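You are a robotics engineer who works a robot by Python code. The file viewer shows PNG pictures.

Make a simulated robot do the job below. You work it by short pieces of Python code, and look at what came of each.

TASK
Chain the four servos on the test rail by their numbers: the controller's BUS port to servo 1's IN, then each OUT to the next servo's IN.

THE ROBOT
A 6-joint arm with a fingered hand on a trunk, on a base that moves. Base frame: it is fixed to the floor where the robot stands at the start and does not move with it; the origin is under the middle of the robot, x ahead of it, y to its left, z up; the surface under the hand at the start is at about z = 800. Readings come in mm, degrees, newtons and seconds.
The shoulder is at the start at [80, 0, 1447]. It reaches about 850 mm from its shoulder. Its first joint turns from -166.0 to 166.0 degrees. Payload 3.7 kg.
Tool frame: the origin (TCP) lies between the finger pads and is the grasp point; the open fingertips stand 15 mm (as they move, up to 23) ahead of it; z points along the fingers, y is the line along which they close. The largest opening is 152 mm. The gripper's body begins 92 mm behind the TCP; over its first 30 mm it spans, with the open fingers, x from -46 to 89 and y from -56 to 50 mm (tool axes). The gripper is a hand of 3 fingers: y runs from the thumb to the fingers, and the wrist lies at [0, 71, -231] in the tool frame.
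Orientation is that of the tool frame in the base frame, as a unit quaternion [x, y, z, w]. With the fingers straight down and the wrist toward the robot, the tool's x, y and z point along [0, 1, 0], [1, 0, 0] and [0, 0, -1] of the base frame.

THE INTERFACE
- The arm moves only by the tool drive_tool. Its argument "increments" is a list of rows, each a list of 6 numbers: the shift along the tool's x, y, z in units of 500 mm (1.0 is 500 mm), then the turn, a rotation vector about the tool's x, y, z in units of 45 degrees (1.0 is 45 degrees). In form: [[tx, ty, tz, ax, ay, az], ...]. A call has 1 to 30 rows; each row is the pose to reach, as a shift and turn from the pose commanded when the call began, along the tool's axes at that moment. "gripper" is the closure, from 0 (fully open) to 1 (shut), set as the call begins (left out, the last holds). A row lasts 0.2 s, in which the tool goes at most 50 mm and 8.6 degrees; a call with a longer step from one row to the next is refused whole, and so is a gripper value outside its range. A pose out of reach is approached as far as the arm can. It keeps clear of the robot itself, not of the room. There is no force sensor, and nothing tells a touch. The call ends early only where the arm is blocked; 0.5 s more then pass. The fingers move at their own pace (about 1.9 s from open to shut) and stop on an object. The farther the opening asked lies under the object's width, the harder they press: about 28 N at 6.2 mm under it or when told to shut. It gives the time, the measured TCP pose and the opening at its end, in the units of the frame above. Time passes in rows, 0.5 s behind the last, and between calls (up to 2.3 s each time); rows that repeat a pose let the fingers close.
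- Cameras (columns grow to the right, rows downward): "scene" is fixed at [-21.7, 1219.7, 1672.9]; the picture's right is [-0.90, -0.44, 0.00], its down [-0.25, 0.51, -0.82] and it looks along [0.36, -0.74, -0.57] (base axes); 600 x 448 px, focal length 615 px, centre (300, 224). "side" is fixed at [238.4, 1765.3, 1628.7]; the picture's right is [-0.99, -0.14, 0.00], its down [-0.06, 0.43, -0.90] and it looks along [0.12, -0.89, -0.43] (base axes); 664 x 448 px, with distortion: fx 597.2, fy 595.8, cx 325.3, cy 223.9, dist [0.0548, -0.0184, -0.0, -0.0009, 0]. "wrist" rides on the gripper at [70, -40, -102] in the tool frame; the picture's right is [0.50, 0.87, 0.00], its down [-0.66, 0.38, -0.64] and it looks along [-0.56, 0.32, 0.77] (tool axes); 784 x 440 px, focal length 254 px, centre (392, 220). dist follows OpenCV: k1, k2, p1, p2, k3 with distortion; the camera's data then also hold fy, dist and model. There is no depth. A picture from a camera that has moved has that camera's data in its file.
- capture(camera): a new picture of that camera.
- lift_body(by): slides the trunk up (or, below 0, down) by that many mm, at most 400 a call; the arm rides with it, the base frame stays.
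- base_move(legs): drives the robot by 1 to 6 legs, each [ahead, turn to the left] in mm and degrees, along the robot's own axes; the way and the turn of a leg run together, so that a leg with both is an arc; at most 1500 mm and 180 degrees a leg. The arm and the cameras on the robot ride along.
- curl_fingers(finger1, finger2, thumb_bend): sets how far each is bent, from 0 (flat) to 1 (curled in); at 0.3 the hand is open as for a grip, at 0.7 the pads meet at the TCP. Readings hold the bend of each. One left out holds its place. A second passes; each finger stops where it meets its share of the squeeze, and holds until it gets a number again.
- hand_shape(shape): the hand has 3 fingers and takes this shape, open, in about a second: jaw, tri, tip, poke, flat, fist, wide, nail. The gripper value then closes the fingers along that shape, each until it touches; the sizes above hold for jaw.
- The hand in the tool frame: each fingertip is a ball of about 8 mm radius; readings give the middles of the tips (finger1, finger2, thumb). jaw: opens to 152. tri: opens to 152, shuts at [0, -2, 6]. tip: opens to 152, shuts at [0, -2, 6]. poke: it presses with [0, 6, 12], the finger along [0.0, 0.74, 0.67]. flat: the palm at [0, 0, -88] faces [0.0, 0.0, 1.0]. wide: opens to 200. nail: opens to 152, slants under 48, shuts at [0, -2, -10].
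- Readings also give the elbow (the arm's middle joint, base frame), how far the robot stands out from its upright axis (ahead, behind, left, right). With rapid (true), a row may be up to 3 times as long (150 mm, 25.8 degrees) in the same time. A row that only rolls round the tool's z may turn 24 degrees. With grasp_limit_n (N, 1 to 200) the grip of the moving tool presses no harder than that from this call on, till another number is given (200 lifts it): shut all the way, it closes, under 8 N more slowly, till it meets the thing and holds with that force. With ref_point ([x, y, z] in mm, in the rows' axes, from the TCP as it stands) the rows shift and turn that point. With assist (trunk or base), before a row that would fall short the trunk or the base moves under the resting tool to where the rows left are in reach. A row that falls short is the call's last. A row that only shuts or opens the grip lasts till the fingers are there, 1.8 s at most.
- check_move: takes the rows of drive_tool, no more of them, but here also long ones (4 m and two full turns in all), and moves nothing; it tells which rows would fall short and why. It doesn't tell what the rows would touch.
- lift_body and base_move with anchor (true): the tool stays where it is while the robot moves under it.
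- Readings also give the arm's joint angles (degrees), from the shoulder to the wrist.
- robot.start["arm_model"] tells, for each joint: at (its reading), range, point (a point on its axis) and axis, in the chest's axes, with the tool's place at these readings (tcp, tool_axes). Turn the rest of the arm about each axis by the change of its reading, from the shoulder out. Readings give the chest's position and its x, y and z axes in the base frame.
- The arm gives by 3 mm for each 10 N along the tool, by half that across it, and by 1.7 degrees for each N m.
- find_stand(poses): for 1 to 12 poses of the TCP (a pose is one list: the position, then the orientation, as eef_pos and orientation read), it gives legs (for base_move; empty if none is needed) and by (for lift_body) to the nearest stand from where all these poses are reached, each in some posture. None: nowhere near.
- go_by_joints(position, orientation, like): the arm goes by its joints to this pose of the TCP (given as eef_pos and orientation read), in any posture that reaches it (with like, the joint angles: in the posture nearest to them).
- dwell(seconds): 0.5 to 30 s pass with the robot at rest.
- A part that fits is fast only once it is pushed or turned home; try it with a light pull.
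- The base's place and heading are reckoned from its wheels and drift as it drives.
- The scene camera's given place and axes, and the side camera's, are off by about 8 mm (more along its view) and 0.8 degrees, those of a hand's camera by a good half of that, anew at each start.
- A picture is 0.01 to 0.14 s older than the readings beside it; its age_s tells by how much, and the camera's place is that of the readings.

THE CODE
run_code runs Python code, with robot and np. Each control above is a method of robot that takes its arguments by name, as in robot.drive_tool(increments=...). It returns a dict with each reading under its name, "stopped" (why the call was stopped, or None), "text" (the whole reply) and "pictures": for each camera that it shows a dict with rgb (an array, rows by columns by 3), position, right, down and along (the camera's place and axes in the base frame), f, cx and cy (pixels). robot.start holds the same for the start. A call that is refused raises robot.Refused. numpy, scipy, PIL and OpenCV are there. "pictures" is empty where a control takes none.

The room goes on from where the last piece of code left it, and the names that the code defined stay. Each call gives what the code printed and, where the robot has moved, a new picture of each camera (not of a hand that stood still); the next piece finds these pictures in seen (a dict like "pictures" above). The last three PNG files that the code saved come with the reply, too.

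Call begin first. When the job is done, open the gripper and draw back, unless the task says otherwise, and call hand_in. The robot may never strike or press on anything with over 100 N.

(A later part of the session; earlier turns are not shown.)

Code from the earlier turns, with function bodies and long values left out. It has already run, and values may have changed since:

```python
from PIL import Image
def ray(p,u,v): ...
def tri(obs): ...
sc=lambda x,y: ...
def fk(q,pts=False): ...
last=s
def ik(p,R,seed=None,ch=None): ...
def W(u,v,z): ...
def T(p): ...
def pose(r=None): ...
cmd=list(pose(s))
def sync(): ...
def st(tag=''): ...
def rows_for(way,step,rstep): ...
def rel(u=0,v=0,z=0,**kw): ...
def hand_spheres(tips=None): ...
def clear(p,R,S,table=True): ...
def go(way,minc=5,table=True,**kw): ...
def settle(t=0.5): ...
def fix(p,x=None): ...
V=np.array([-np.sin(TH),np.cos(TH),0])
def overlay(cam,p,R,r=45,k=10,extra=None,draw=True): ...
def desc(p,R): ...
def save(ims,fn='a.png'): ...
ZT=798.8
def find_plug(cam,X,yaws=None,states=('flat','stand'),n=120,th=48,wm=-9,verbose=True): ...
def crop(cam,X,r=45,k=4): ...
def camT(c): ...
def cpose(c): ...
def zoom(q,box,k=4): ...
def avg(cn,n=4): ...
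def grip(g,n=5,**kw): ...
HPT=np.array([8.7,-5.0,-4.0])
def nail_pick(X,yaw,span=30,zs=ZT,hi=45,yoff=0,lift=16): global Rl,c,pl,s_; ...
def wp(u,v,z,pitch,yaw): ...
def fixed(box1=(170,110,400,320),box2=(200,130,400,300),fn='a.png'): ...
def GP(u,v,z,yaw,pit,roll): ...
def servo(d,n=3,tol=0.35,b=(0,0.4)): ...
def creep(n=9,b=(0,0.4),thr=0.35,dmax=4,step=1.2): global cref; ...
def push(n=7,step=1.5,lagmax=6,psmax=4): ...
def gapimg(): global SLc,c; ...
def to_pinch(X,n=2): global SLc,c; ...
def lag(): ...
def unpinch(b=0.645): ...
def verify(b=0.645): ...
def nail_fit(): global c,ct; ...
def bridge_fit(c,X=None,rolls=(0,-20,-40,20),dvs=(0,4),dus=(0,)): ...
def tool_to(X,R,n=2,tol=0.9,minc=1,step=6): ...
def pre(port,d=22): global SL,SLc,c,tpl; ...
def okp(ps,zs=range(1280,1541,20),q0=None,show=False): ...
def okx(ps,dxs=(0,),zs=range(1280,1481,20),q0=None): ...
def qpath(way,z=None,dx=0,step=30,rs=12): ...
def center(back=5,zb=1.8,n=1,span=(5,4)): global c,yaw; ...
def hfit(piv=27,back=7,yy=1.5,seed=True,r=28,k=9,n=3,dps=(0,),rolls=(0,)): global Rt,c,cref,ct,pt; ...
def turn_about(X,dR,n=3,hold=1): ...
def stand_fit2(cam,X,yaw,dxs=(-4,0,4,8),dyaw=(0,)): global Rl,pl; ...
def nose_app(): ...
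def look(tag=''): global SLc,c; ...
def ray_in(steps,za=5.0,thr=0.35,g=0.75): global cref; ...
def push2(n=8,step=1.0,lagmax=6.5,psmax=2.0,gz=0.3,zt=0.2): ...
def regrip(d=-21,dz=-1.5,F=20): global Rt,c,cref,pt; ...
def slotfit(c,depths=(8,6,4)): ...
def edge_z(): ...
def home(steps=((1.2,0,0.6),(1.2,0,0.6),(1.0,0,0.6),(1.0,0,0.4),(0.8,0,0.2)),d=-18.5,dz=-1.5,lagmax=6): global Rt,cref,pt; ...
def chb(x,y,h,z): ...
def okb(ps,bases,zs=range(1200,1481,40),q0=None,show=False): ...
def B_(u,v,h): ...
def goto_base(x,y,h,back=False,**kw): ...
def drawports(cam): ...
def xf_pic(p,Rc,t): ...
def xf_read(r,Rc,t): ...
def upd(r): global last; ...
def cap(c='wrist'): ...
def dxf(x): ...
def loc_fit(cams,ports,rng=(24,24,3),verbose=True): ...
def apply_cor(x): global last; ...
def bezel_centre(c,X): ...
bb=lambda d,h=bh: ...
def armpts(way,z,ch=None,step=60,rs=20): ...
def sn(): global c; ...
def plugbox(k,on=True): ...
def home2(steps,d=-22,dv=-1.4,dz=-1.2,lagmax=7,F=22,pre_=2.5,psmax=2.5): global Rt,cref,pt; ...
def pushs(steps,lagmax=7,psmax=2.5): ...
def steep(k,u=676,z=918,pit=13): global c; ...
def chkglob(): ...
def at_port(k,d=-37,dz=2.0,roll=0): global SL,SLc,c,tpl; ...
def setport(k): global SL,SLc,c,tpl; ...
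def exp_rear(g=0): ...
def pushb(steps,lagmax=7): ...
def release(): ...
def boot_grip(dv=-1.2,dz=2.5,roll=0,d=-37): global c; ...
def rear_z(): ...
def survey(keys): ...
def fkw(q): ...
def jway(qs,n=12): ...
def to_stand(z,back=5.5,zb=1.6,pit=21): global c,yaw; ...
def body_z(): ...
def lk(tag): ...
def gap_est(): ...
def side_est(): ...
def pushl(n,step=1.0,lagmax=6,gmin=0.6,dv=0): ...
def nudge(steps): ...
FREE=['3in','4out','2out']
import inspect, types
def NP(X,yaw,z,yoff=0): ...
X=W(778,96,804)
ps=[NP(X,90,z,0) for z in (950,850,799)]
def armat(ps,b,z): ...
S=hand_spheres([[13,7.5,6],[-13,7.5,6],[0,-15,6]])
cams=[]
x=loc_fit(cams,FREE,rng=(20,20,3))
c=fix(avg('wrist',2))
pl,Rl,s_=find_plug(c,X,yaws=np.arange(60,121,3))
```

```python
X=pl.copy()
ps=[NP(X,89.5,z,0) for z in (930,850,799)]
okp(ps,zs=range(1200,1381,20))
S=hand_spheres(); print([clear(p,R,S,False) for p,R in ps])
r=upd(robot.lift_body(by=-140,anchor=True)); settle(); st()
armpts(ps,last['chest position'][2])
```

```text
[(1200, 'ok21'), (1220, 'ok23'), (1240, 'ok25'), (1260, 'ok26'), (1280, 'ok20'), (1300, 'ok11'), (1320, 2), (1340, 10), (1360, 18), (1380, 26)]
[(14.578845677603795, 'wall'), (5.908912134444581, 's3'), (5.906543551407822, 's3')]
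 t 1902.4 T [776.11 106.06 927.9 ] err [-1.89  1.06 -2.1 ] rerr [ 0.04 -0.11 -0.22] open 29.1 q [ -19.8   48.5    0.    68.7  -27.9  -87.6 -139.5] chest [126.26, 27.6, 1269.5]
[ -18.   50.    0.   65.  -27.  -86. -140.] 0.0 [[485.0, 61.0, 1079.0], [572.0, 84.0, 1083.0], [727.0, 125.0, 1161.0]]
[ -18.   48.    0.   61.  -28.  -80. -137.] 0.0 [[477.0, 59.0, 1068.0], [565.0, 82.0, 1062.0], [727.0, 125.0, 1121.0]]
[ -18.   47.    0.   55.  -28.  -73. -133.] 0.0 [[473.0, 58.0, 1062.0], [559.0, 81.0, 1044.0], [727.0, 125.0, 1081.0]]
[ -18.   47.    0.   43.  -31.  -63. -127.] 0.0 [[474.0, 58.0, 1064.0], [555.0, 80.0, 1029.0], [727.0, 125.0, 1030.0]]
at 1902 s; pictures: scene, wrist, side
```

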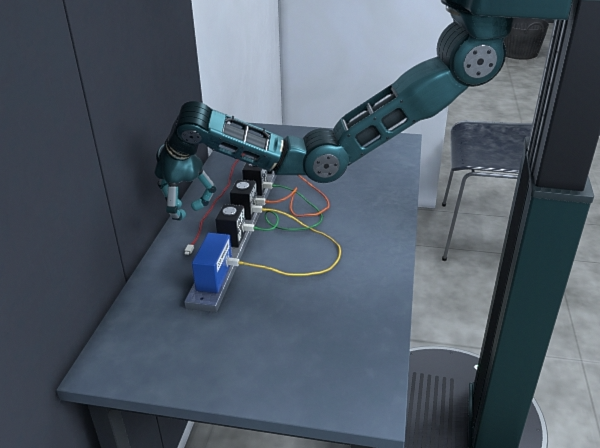

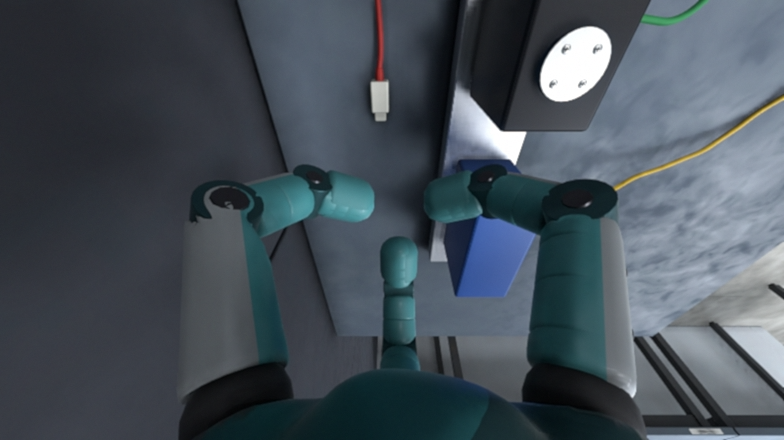

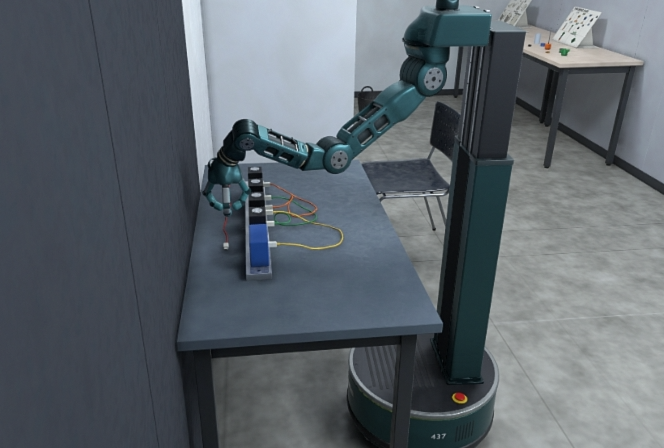

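```python
go([NP(X,89.5,915),NP(X,89.5,850)],table=False,step=12,minc=4); settle(); st()
c=fix(avg('wrist',2)); pl,Rl,s_=find_plug(c,X,yaws=np.arange(81,100,3))
Image.fromarray(zoom(cap('side'),(180,130,300,270),7)).save('b.png')
save([overlay(c,pl,Rl,r=60,k=6)])
```

```text
t 1905.1 T [786.32  89.23 846.3 ] err [-2.09 -0.13 -3.7 ] rerr [-0.04  0.11 -0.04] open 29.1 q [ -17.9   46.3    0.    55.1  -28.5  -73.1 -133.1] chest [126.36, 27.6, 1269.4]
flat [('flat', 0.87), ('stand', 0.64)] [788.48  78.94 803.8 ] [89.99  0.    0.  ] 32 0.2
at 1905 s; pictures: scene, wrist, side, b.png, a.png
```

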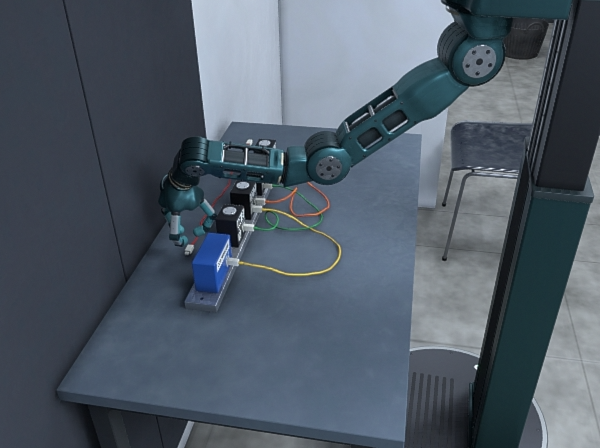

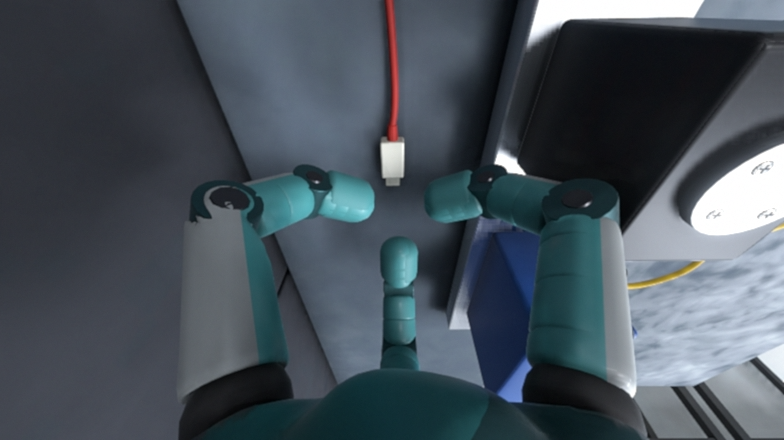

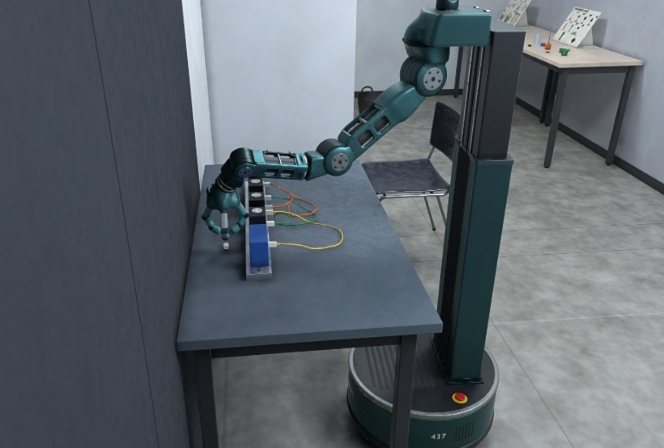

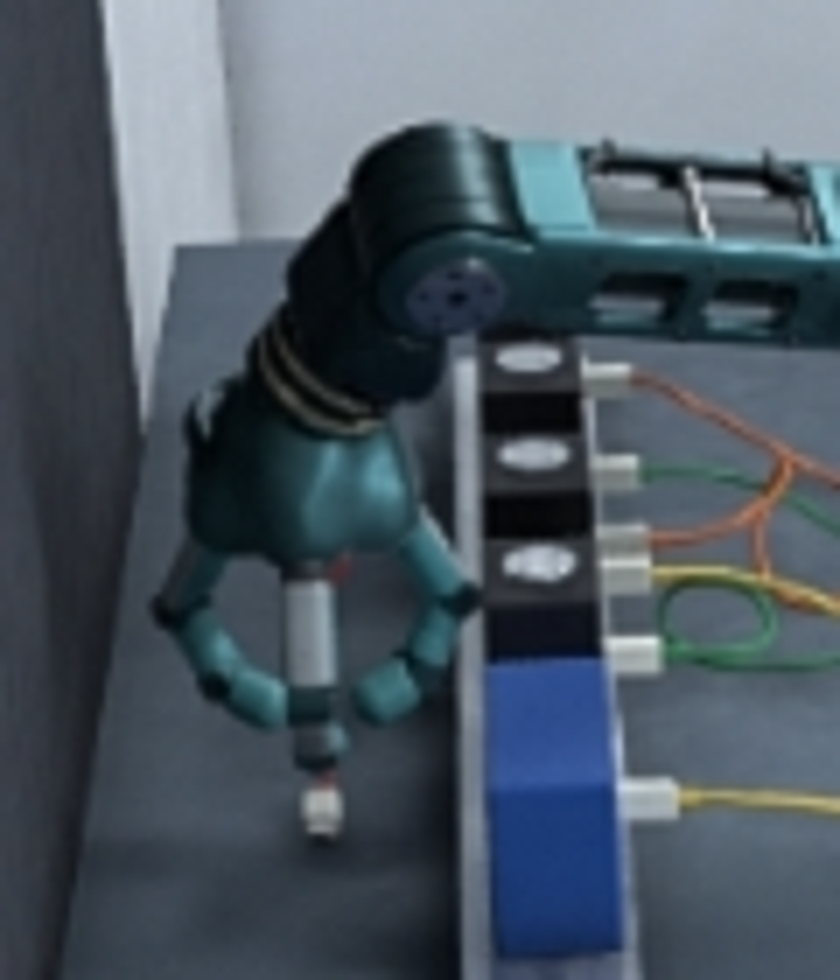

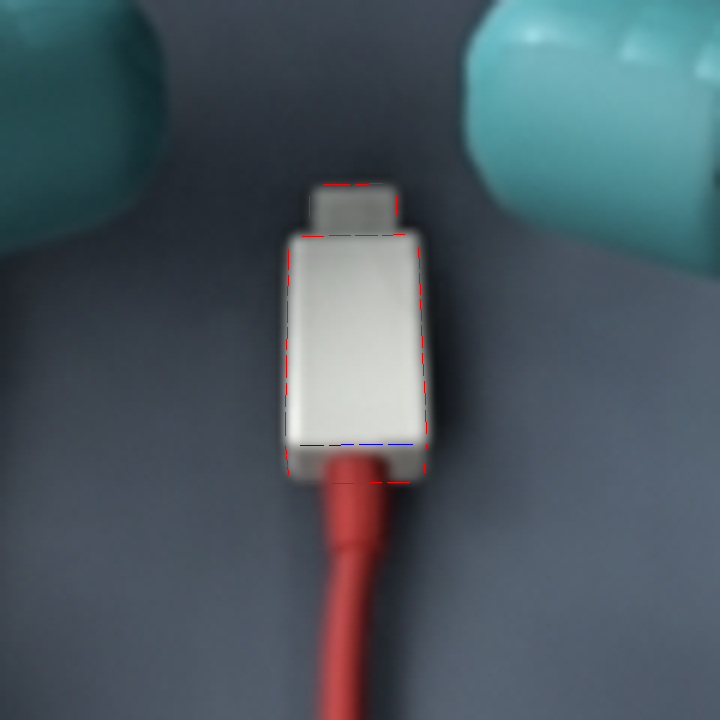

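```python
yaw=desc(pl,Rl)[1][0]
e=cmd[0]-cpose(c)[0]; print(T(e)); e[2]=0
p,R=NP(pl,yaw,ZT+17); go([(p+e,R)],table=False,minc=3,step=8); settle(); st()
c=fix(avg('wrist',2)); pl,Rl,s_=find_plug(c,pl,yaws=np.arange(-9,10,3)+yaw); yaw=desc(pl,Rl)[1][0]
i0=overlay(c,pl,Rl,r=60,k=4)
e=cmd[0]-cpose(c)[0]; print(T(e))
save([i0])
```

```text
[ 1.43 -0.17  3.59]
 t 1907.0 T [789.34  86.71 814.5 ] err [-0.58 -1.06 -1.3 ] rerr [ 0.    0.   -0.21] open 29.1 q [ -17.5   46.4    0.    47.7  -29.4  -66.4 -130.3] chest [126.26, 27.6, 1269.4]
flat [('flat', 0.87), ('stand', 0.66)] [788.69  80.88 803.8 ] [90.04  0.    0.  ] 32 0.21
[ 1.23 -0.2   1.1 ]
at 1907 s; pictures: scene, wrist, side, a.png
```

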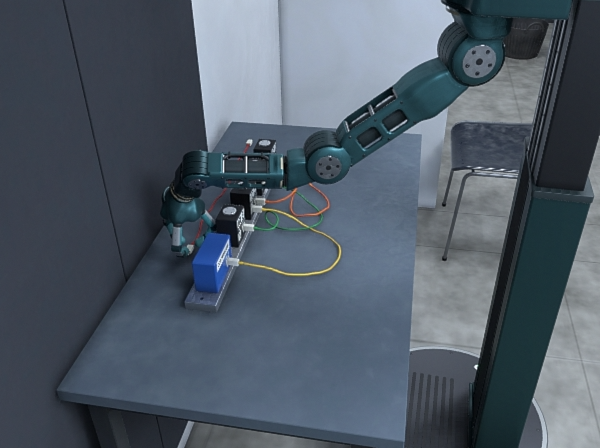

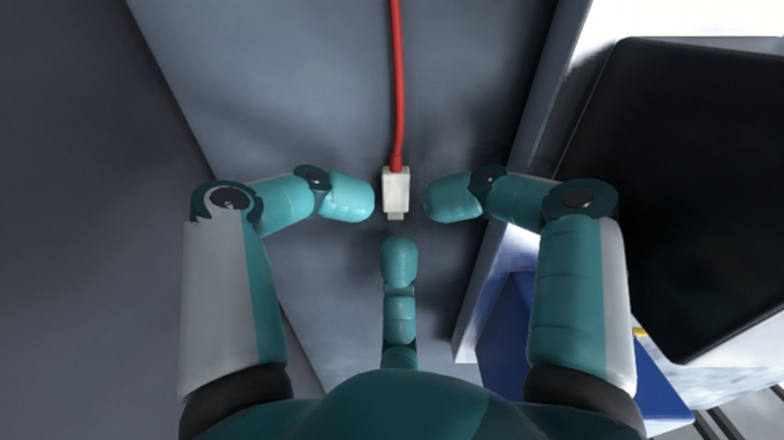

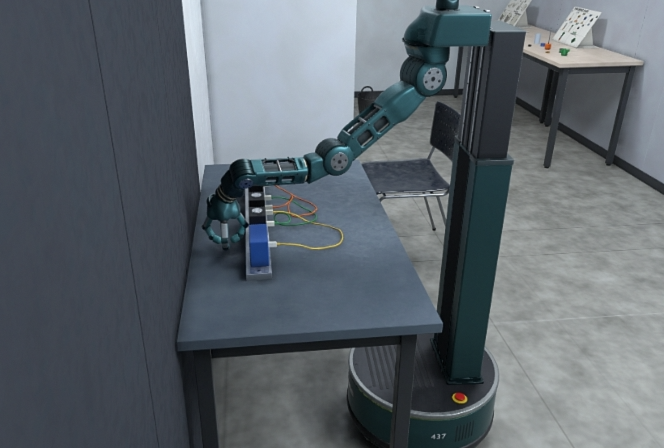

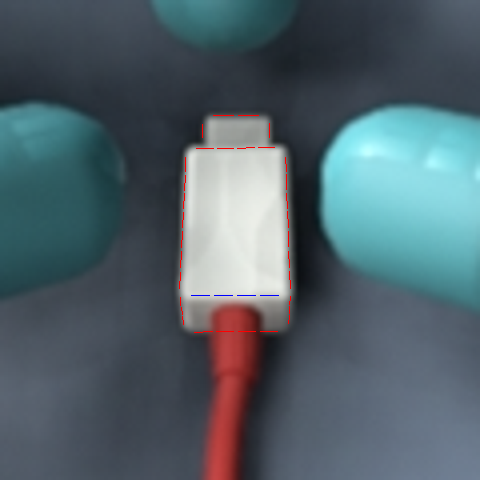

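```python
p,R=NP(pl,yaw,ZT+0.7); e[2]=np.clip(e[2],-1,1)*0.5
go([(p+e,R)],table=False,minc=2,step=5); settle(); print('down',T(pose()[0]-p))
i1=crop(camT(cap()),HPT,r=60)
grip(1.0,6,grasp_limit_n=5); print(last['opening'])
rel(z=16,step=8,hold=2); c=fix(cap()); print(last['opening'],last['fingertips'])
a,B,im=nail_fit()
save([i1,crop(camT(c),HPT,r=60)]); save([im],'b.png')
```

```text
down [-1.71  0.93  0.1 ]
15.1
15.0 [[14.3, 8.0, -10.4], [-11.9, 6.8, -10.5], [0.3, -16.9, -9.9]]
0 [787.9  76.4 821.4] [89.7 -2.6 -1.7] 27 0.36
-10 [787.9  76.4 821.5] [89.7 -2.6 -1.7] 27 0.36
-20 [787.7  83.5 815.8] [ 90.6 -19.5  -1.3] 23 0.47
10 [788.7  75.1 827.2] [85.7 14.3  0.3] 19 0.41
at 1912 s; pictures: scene, wrist, side, a.png, b.png
```

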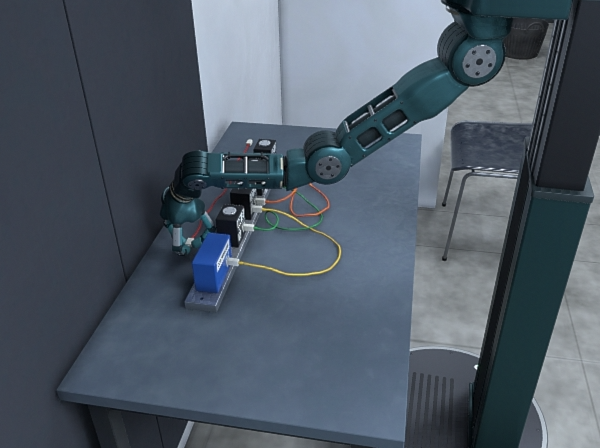

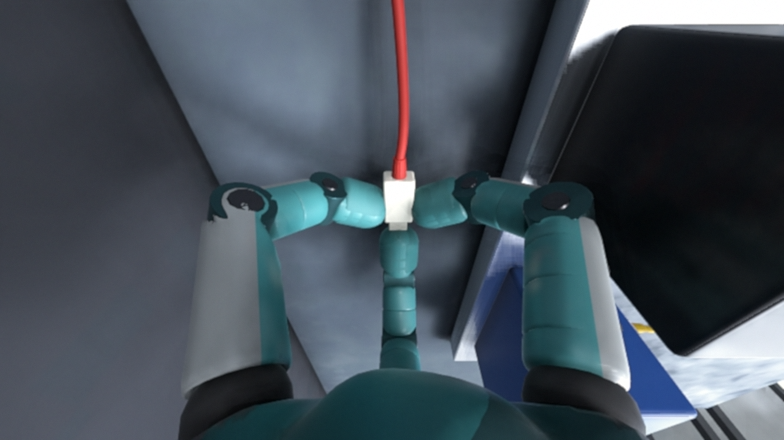

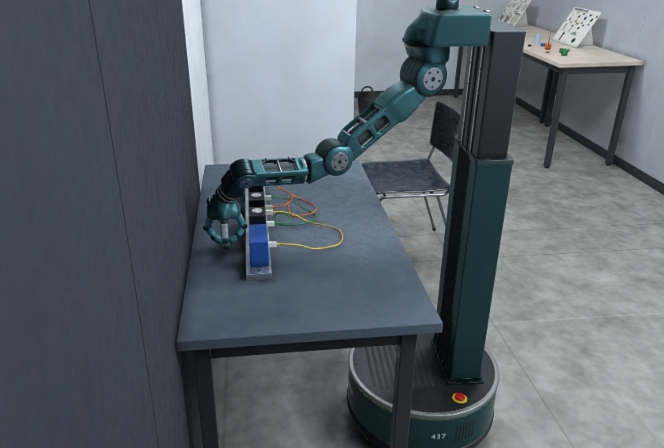

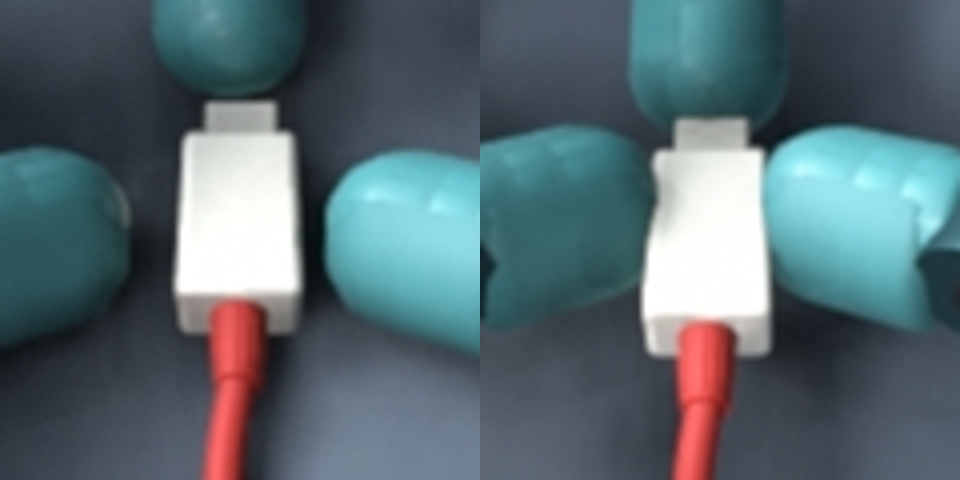

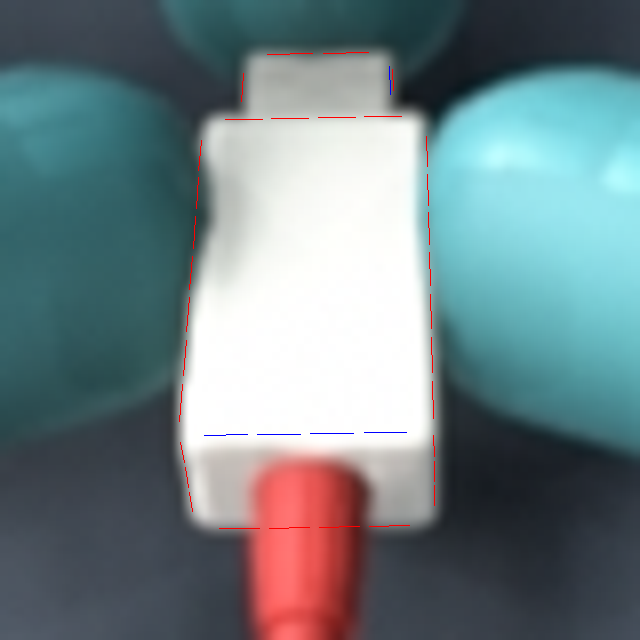

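```python
rel(0,0,30,step=8,hold=1)
r=upd(robot.lift_body(by=205)); settle(); sync(); st()
way=[wp(775,40,1130,30,80),wp(760,0,1250,60,70),wp(755,-30,1400,85,62),wp(750,-30,1505,98,58)]
qpath(way,step=50,rs=20)
S=hand_spheres(); print(min(clear(p,R,S) for p,R in rows_for(way,10,4)))
print(last['opening'])
```

```text
t 1917.5 T [ 788.27   92.11 1048.8 ] err [0. 0. 0.] rerr [0. 0. 0.] open 16.1 q [ -17.9   46.6    0.    53.9  -28.4  -72.2 -133.1] chest [126.57, 29.79, 1474.3]
[ 783.   71. 1090.] [ -10.   43.    0.   71.  -13.  -81. -135.] 0.0
[ 777.   51. 1132.] [  -2.   41.    0.   81.    1.  -87. -132.] 0.0
[ 772.   36. 1173.] [   4.   41.    0.   87.   10.  -91. -128.] 0.0
[ 768.   22. 1215.] [   9.   40.    0.   92.   20.  -94. -122.] 0.0
[ 763.    8. 1257.] [  14.   40.    0.   96.   28.  -95. -115.] 0.0
[ 762.   -0. 1295.] [  17.   41.    0.   99.   33.  -95. -110.] 0.0
[ 760.   -9. 1333.] [  19.   43.    0.  101.   38.  -95. -104.] 0.0
[ 759.  -17. 1371.] [ 21.  44.   0. 103.  42. -94. -99.] 0.0
[ 757.  -26. 1410.] [ 23.  45.   0. 104.  46. -92. -93.] 0.0
[ 755.  -26. 1445.] [ 23.  47.   0. 106.  47. -91. -87.] 0.0
[ 753.  -27. 1480.] [ 24.  49.   0. 108.  48. -90. -82.] 0.0
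[ 751.  -28. 1515.] [ 24.  51.   0. 109.  48. -89. -77.] 0.0
(20.24427768083865, 'wall')
16.1
at 1918 s; pictures: scene, wrist, side
```

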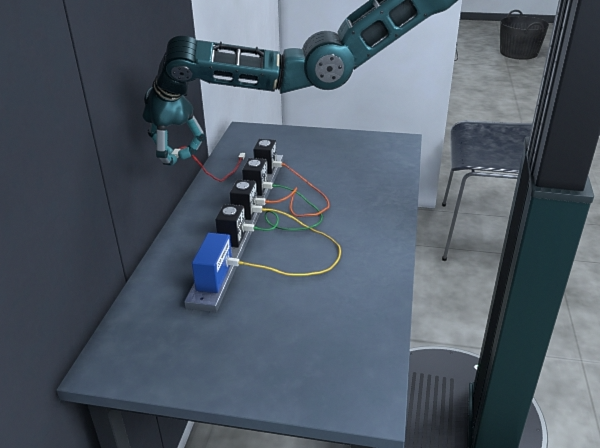

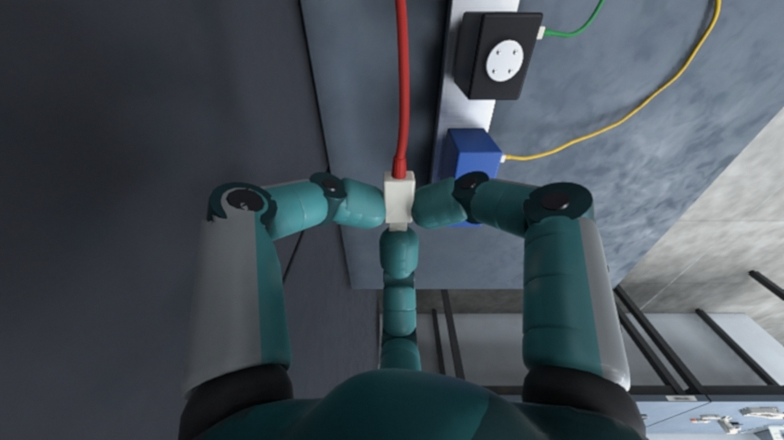

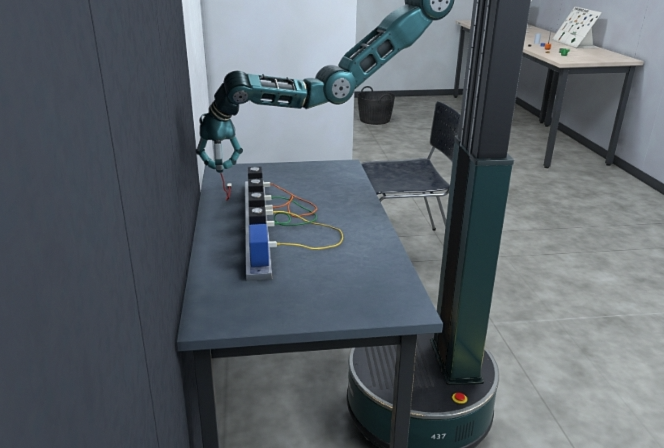

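```python
go(way[:2],step=14,rstep=4); settle(); st(); print(last['opening'])
i1=crop(camT(cap()),HPT,r=60)
go([wp(760,-40,1360,80,64)],step=10,rstep=4); settle(1); st()
save([i1,crop(camT(cap()),HPT,r=60)])
```

```text
t 1922.5 T [ 762.66    7.69 1257.6 ] err [-0.26 -0.27  0.91] rerr [-0.01  0.21  0.01] open 15.9 q [  13.9   40.5    0.    95.9   28.2  -94.5 -115.1] chest [126.57, 29.69, 1474.3]
15.9
 t 1927.4 T [ 764.57  -35.78 1368.7 ] err [ 2.07 -0.87 -0.49] rerr [-0.24 -0.21 -0.09] open 15.8 q [  22.9   44.1    0.    99.4   44.2  -91.6 -100.6] chest [126.57, 29.59, 1474.3]
at 1928 s; pictures: scene, wrist, side, a.png
```

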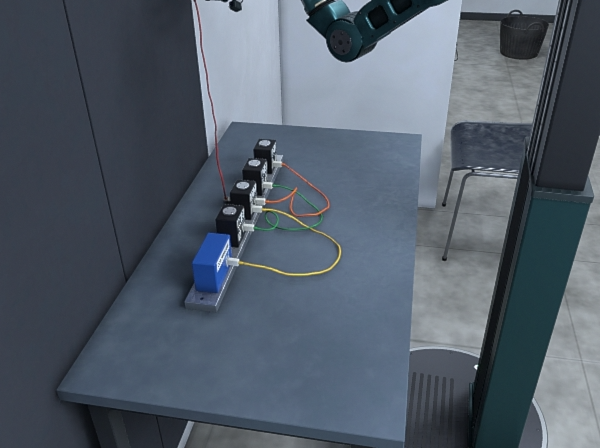

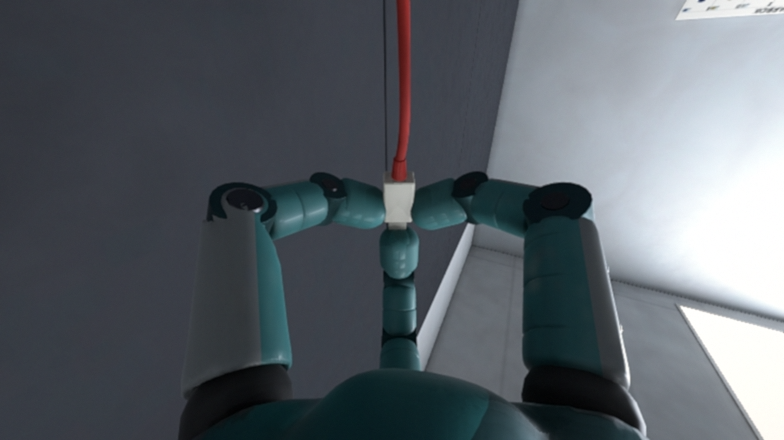

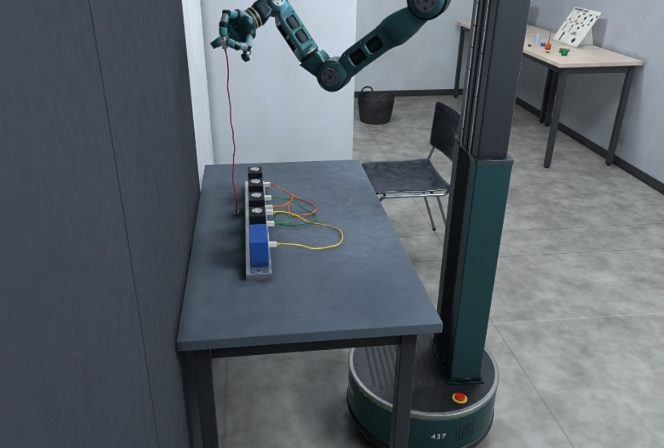

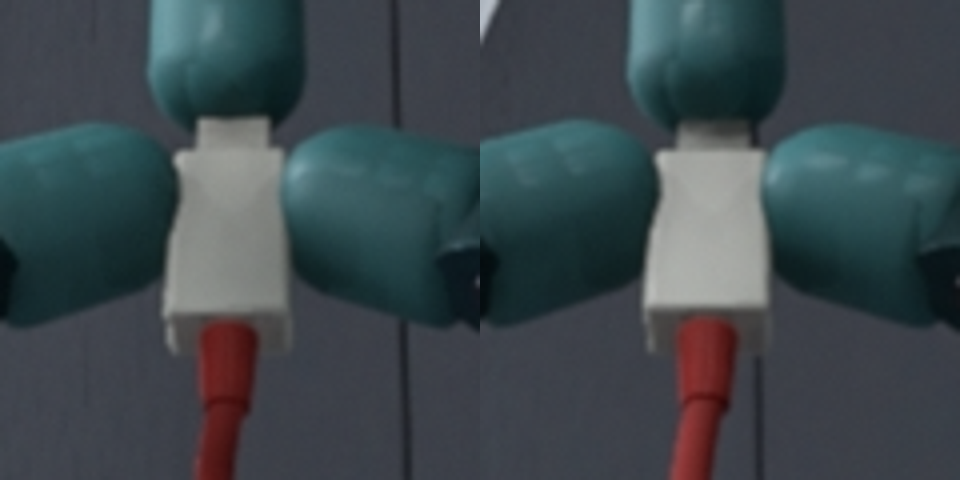

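```python
go([wp(755,-40,1420,87,62),wp(750,-40,1515,98,58)],step=10,rstep=4); settle(1); st()
L=[wp(600,-200,1510,98,55),wp(475,-335,1500,98,50),wp(475,-335,1400,88,55),wp(470,-230,1372,80,55),wp(470,-120,1335,75,50),wp(480,-50,1270,65,45),wp(505,-20,1180,55,35),wp(520,0,1000,35,20)]
okb(L,[(127,27,12.5),(60,12,12.5),(0,0,12.5),(-10,-3,0),(-40,-10,12.5)],zs=(1474,))
okb(L,[(0,0,12.5)],zs=(1474,),show=True)
fixed(box1=(150,0,400,230),box2=(170,0,420,230))
```

```text
t 1933.3 T [ 751.57  -38.75 1527.7 ] err [ 0.2  -0.91  2.21] rerr [-0.04 -0.14  0.06] open 14.1 q [ 24.8  52.4   0.  107.6  49.7 -89.2 -76.9] chest [126.57, 29.59, 1474.3]
(127, 27, 12.5) [(1474, 50)]
(60, 12, 12.5) [(1474, 20)]
(0, 0, 12.5) [(1474, 'ok2')]
(-10, -3, 0) [(1474, 'ok3')]
(-40, -10, 12.5) [(1474, 'ok7')]
    1474 [ 601. -198. 1520.] [ 43.  59.   0.  86.  64. -87. -93.] 0.0
    1474 [ 477. -333. 1510.] [  64.   61.    0.   79.   76.  -94. -102.] 0.0
    1474 [ 478. -331. 1410.] [  63.   57.    0.   73.   71.  -99. -119.] 0.0
    1474 [ 473. -225. 1381.] [  57.   44.    0.  105.   64. -106. -105.] 0.0
    1474 [ 474. -115. 1344.] [  46.   31.    0.  132.   51. -110.  -92.] 0.0
    1474 [ 486.  -44. 1277.] [  28.   21.    0.  142.   27. -113.  -94.] 0.0
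    1474 [ 512.  -15. 1186.] [  10.   10.    0.  137.   -2. -102.  -93.] 0.0
    1474 [ 530.    4. 1002.] [ -8.   7.   0. 106. -29. -92. -71.] 0.0
(0, 0, 12.5) [(1474, 'ok2')]
at 1933 s; pictures: scene, wrist, side, a.png
```

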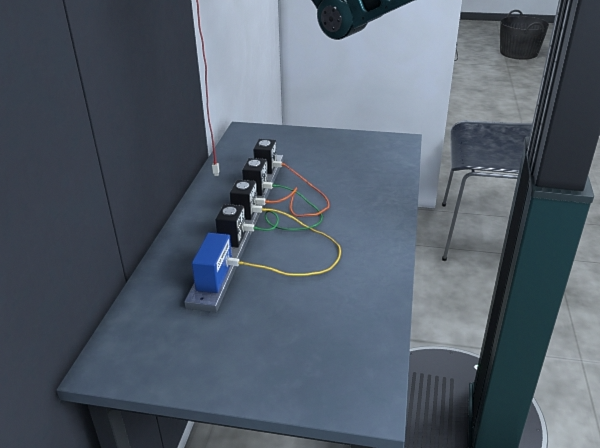

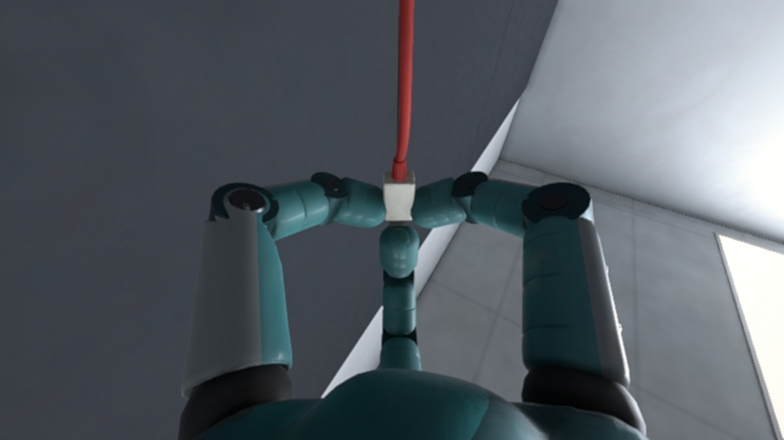

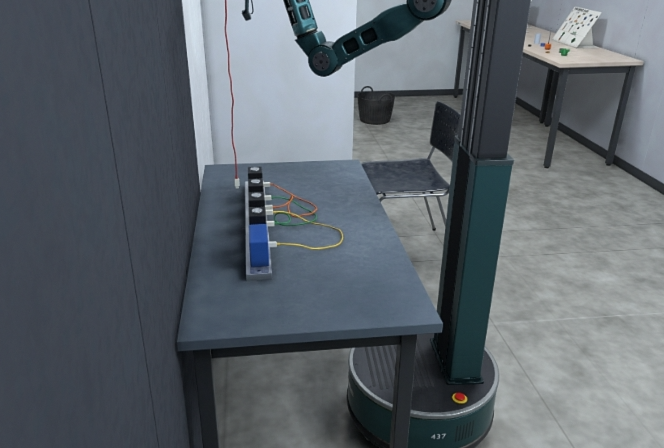

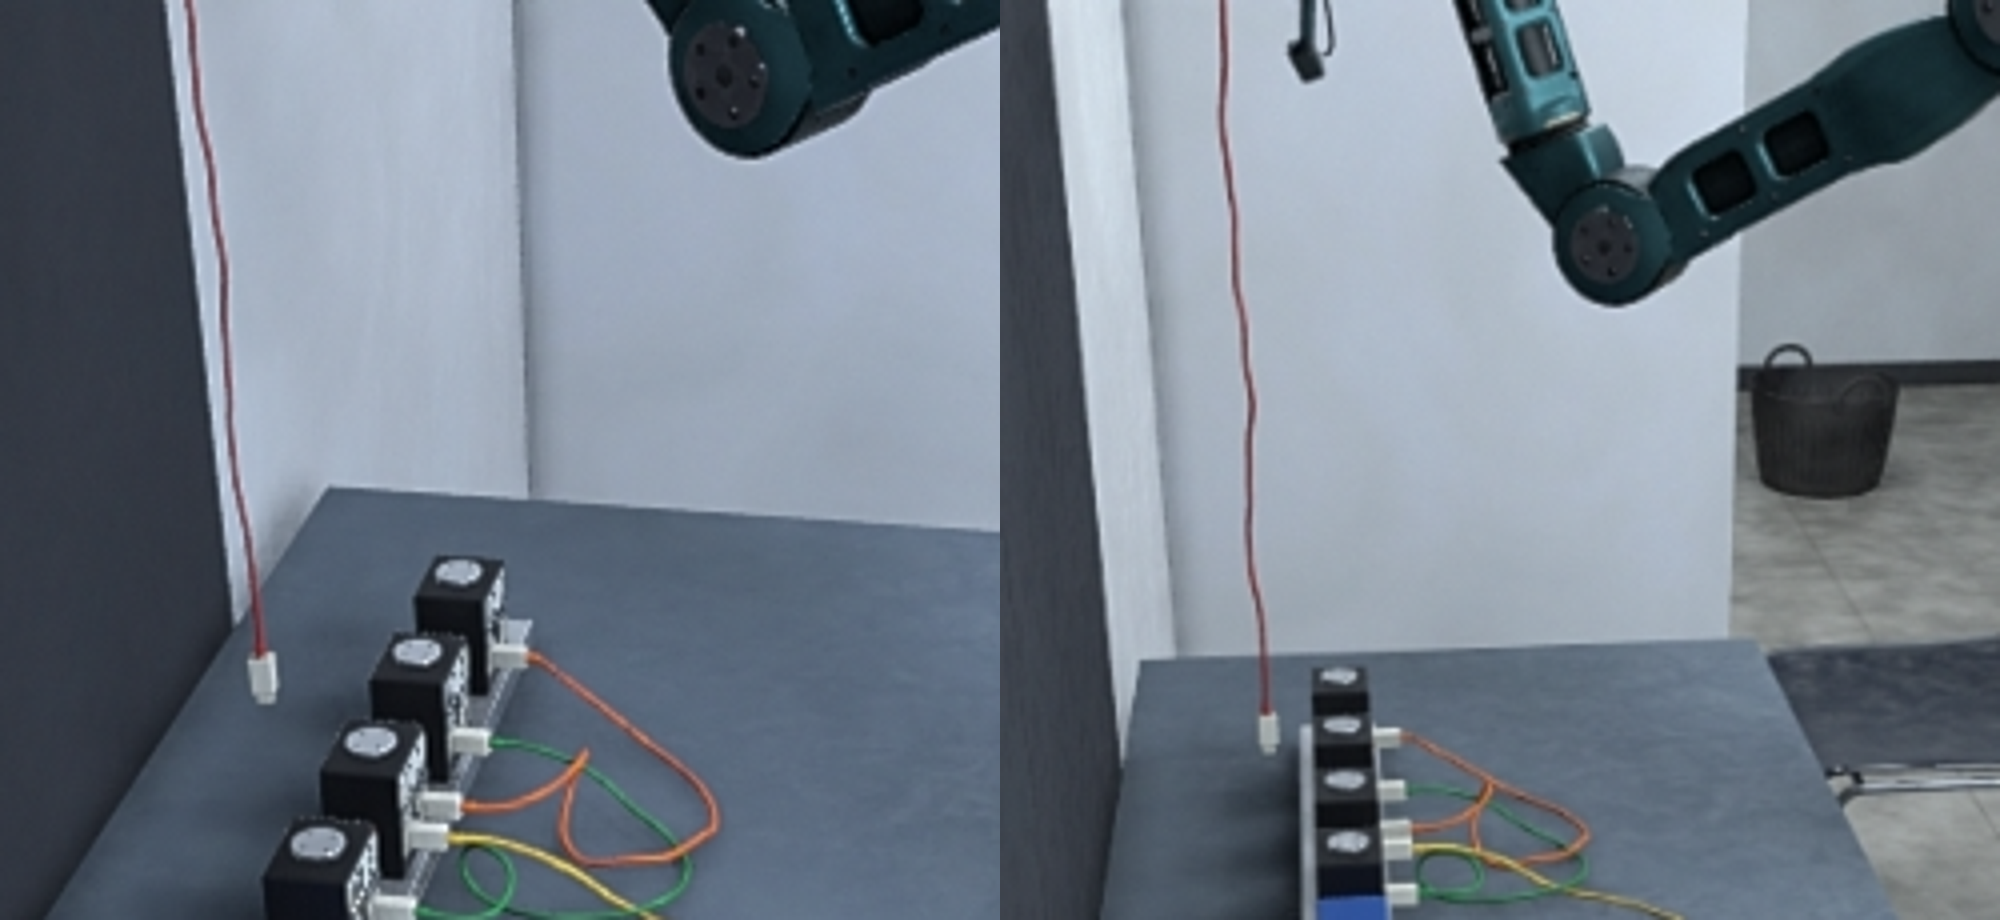

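```python
cs,cd=cap('scene'),cap('side')
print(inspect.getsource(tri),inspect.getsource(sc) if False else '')
for cam,uv in ((cs,(216,175.5)),(cd,(237,188))):
    o,r=ray(cam,*uv); t=(-40-o@V)/(r@V); print(T(o+t*r))
a,B,im=nail_fit(); print(a,last['fingertips']); save([im])
```

```text
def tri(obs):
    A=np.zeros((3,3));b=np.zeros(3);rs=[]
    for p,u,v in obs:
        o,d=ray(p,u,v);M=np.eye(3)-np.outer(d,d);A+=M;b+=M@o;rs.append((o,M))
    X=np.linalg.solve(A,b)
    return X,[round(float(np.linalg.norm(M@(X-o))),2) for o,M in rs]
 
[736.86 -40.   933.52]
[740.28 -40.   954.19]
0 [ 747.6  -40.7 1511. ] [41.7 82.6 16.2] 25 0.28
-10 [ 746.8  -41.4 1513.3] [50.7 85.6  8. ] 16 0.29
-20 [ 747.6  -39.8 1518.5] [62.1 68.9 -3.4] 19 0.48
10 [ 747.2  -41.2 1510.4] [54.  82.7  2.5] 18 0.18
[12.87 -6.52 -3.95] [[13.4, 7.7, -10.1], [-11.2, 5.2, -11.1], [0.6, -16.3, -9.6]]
at 1933 s; pictures: a.png
```

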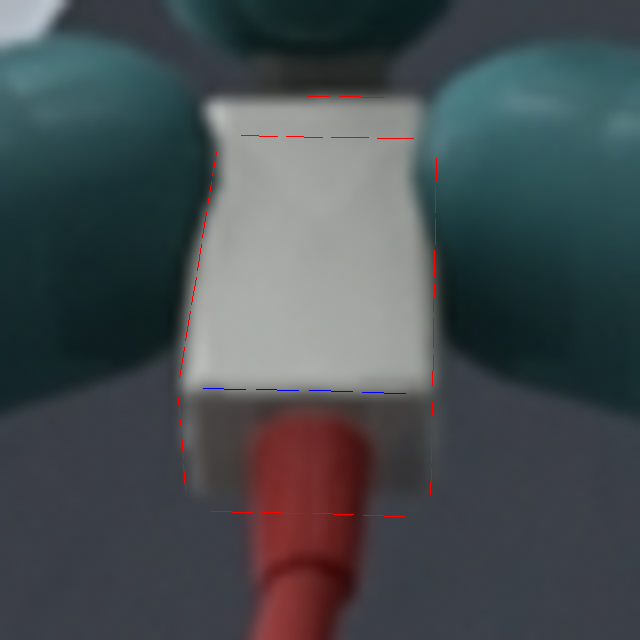

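```python
r=upd(robot.base_move(legs=[[-160,0]])); settle(1); sync(); st(); print(last['robot x, y, heading'],last['opening'])
i1=crop(camT(cap()),HPT,r=60)
go([wp(540,-180,1490,92,55),wp(475,-335,1450,88,50)],step=14,rstep=4); settle(2); st()
save([i1,crop(camT(cap()),HPT,r=60)])
```

```text
t 1936.7 T [ 585.76  -28.2  1527.4 ] err [0. 0. 0.] rerr [0. 0. 0.] open 13.7 q [ 24.8  52.6   0.  107.6  49.6 -89.6 -76.8] chest [-33.91, -7.14, 1475.2]
[-33.2, -6.8, 12.53] 13.7
 t 1945.9 T [ 478.67 -331.39 1458.2 ] err [ 0.86  0.3  -1.69] rerr [ 0.04 -0.29 -0.16] open 14.0 q [  59.9   60.7    0.    74.9   66.4  -95.3 -110.5] chest [-32.71, -7.04, 1475.2]
at 1947 s; pictures: scene, wrist, side, a.png
```

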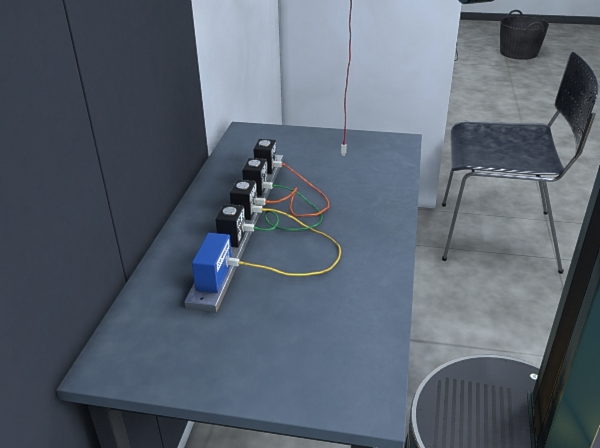

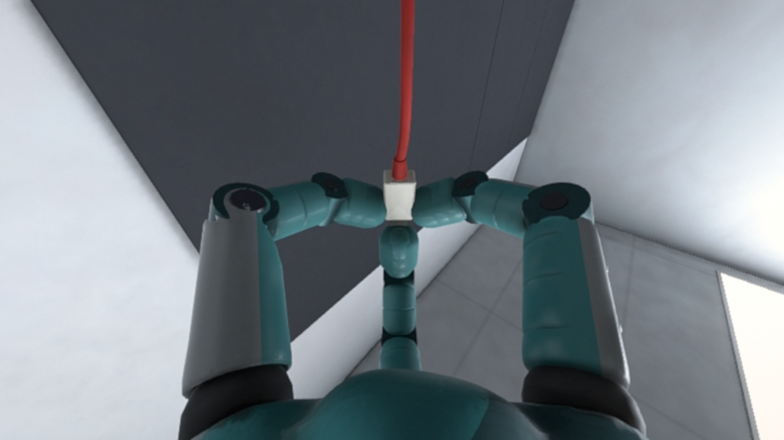

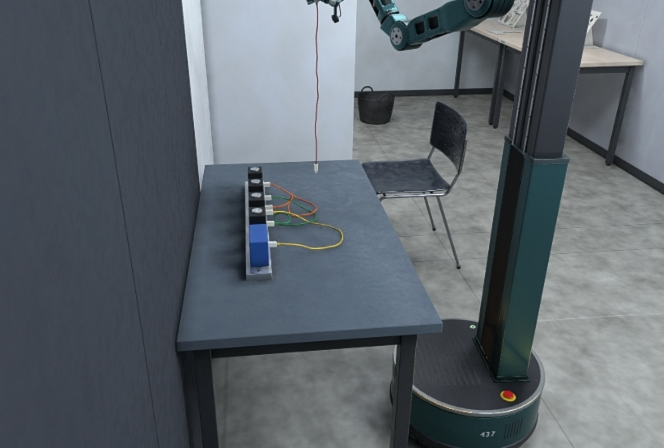

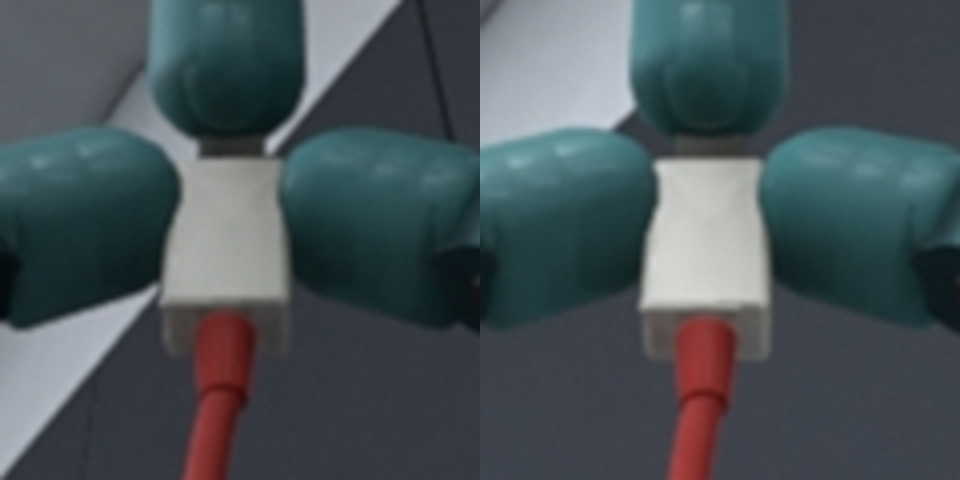

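```python
go([wp(478,-335,1390,88,52)],step=8,rstep=4); settle(0.5)
go([wp(475,-240,1366,80,55),wp(472,-130,1326,75,50),wp(480,-55,1262,65,45)],step=12,rstep=4); settle(); st()
fixed(box1=(200,60,420,290),box2=(200,40,420,270),fn='b.png')
go([wp(505,-15,1175,55,35),wp(520,15,1020,35,25)],step=12,rstep=4); settle(); st()
fixed(box1=(200,60,420,290),box2=(200,40,420,270))
```

```text
t 1958.4 T [ 486.64  -51.12 1269.3 ] err [ 1.07 -1.67 -0.1 ] rerr [-0.05 -0.17 -0.13] open 14.1 q [  25.6   22.1    0.   134.8   23.3 -106.9  -95.9] chest [-32.81, -6.84, 1475.2]
 t 1964.2 T [ 529.49   18.94 1022.1 ] err [-0.05 -0.48 -0.38] rerr [0.09 0.12 0.03] open 14.3 q [ -8.1  13.9   0.  101.4 -27.5 -91.5 -75.8] chest [-32.81, -6.74, 1475.2]
at 1964 s; pictures: scene, wrist, side, b.png, a.png
```

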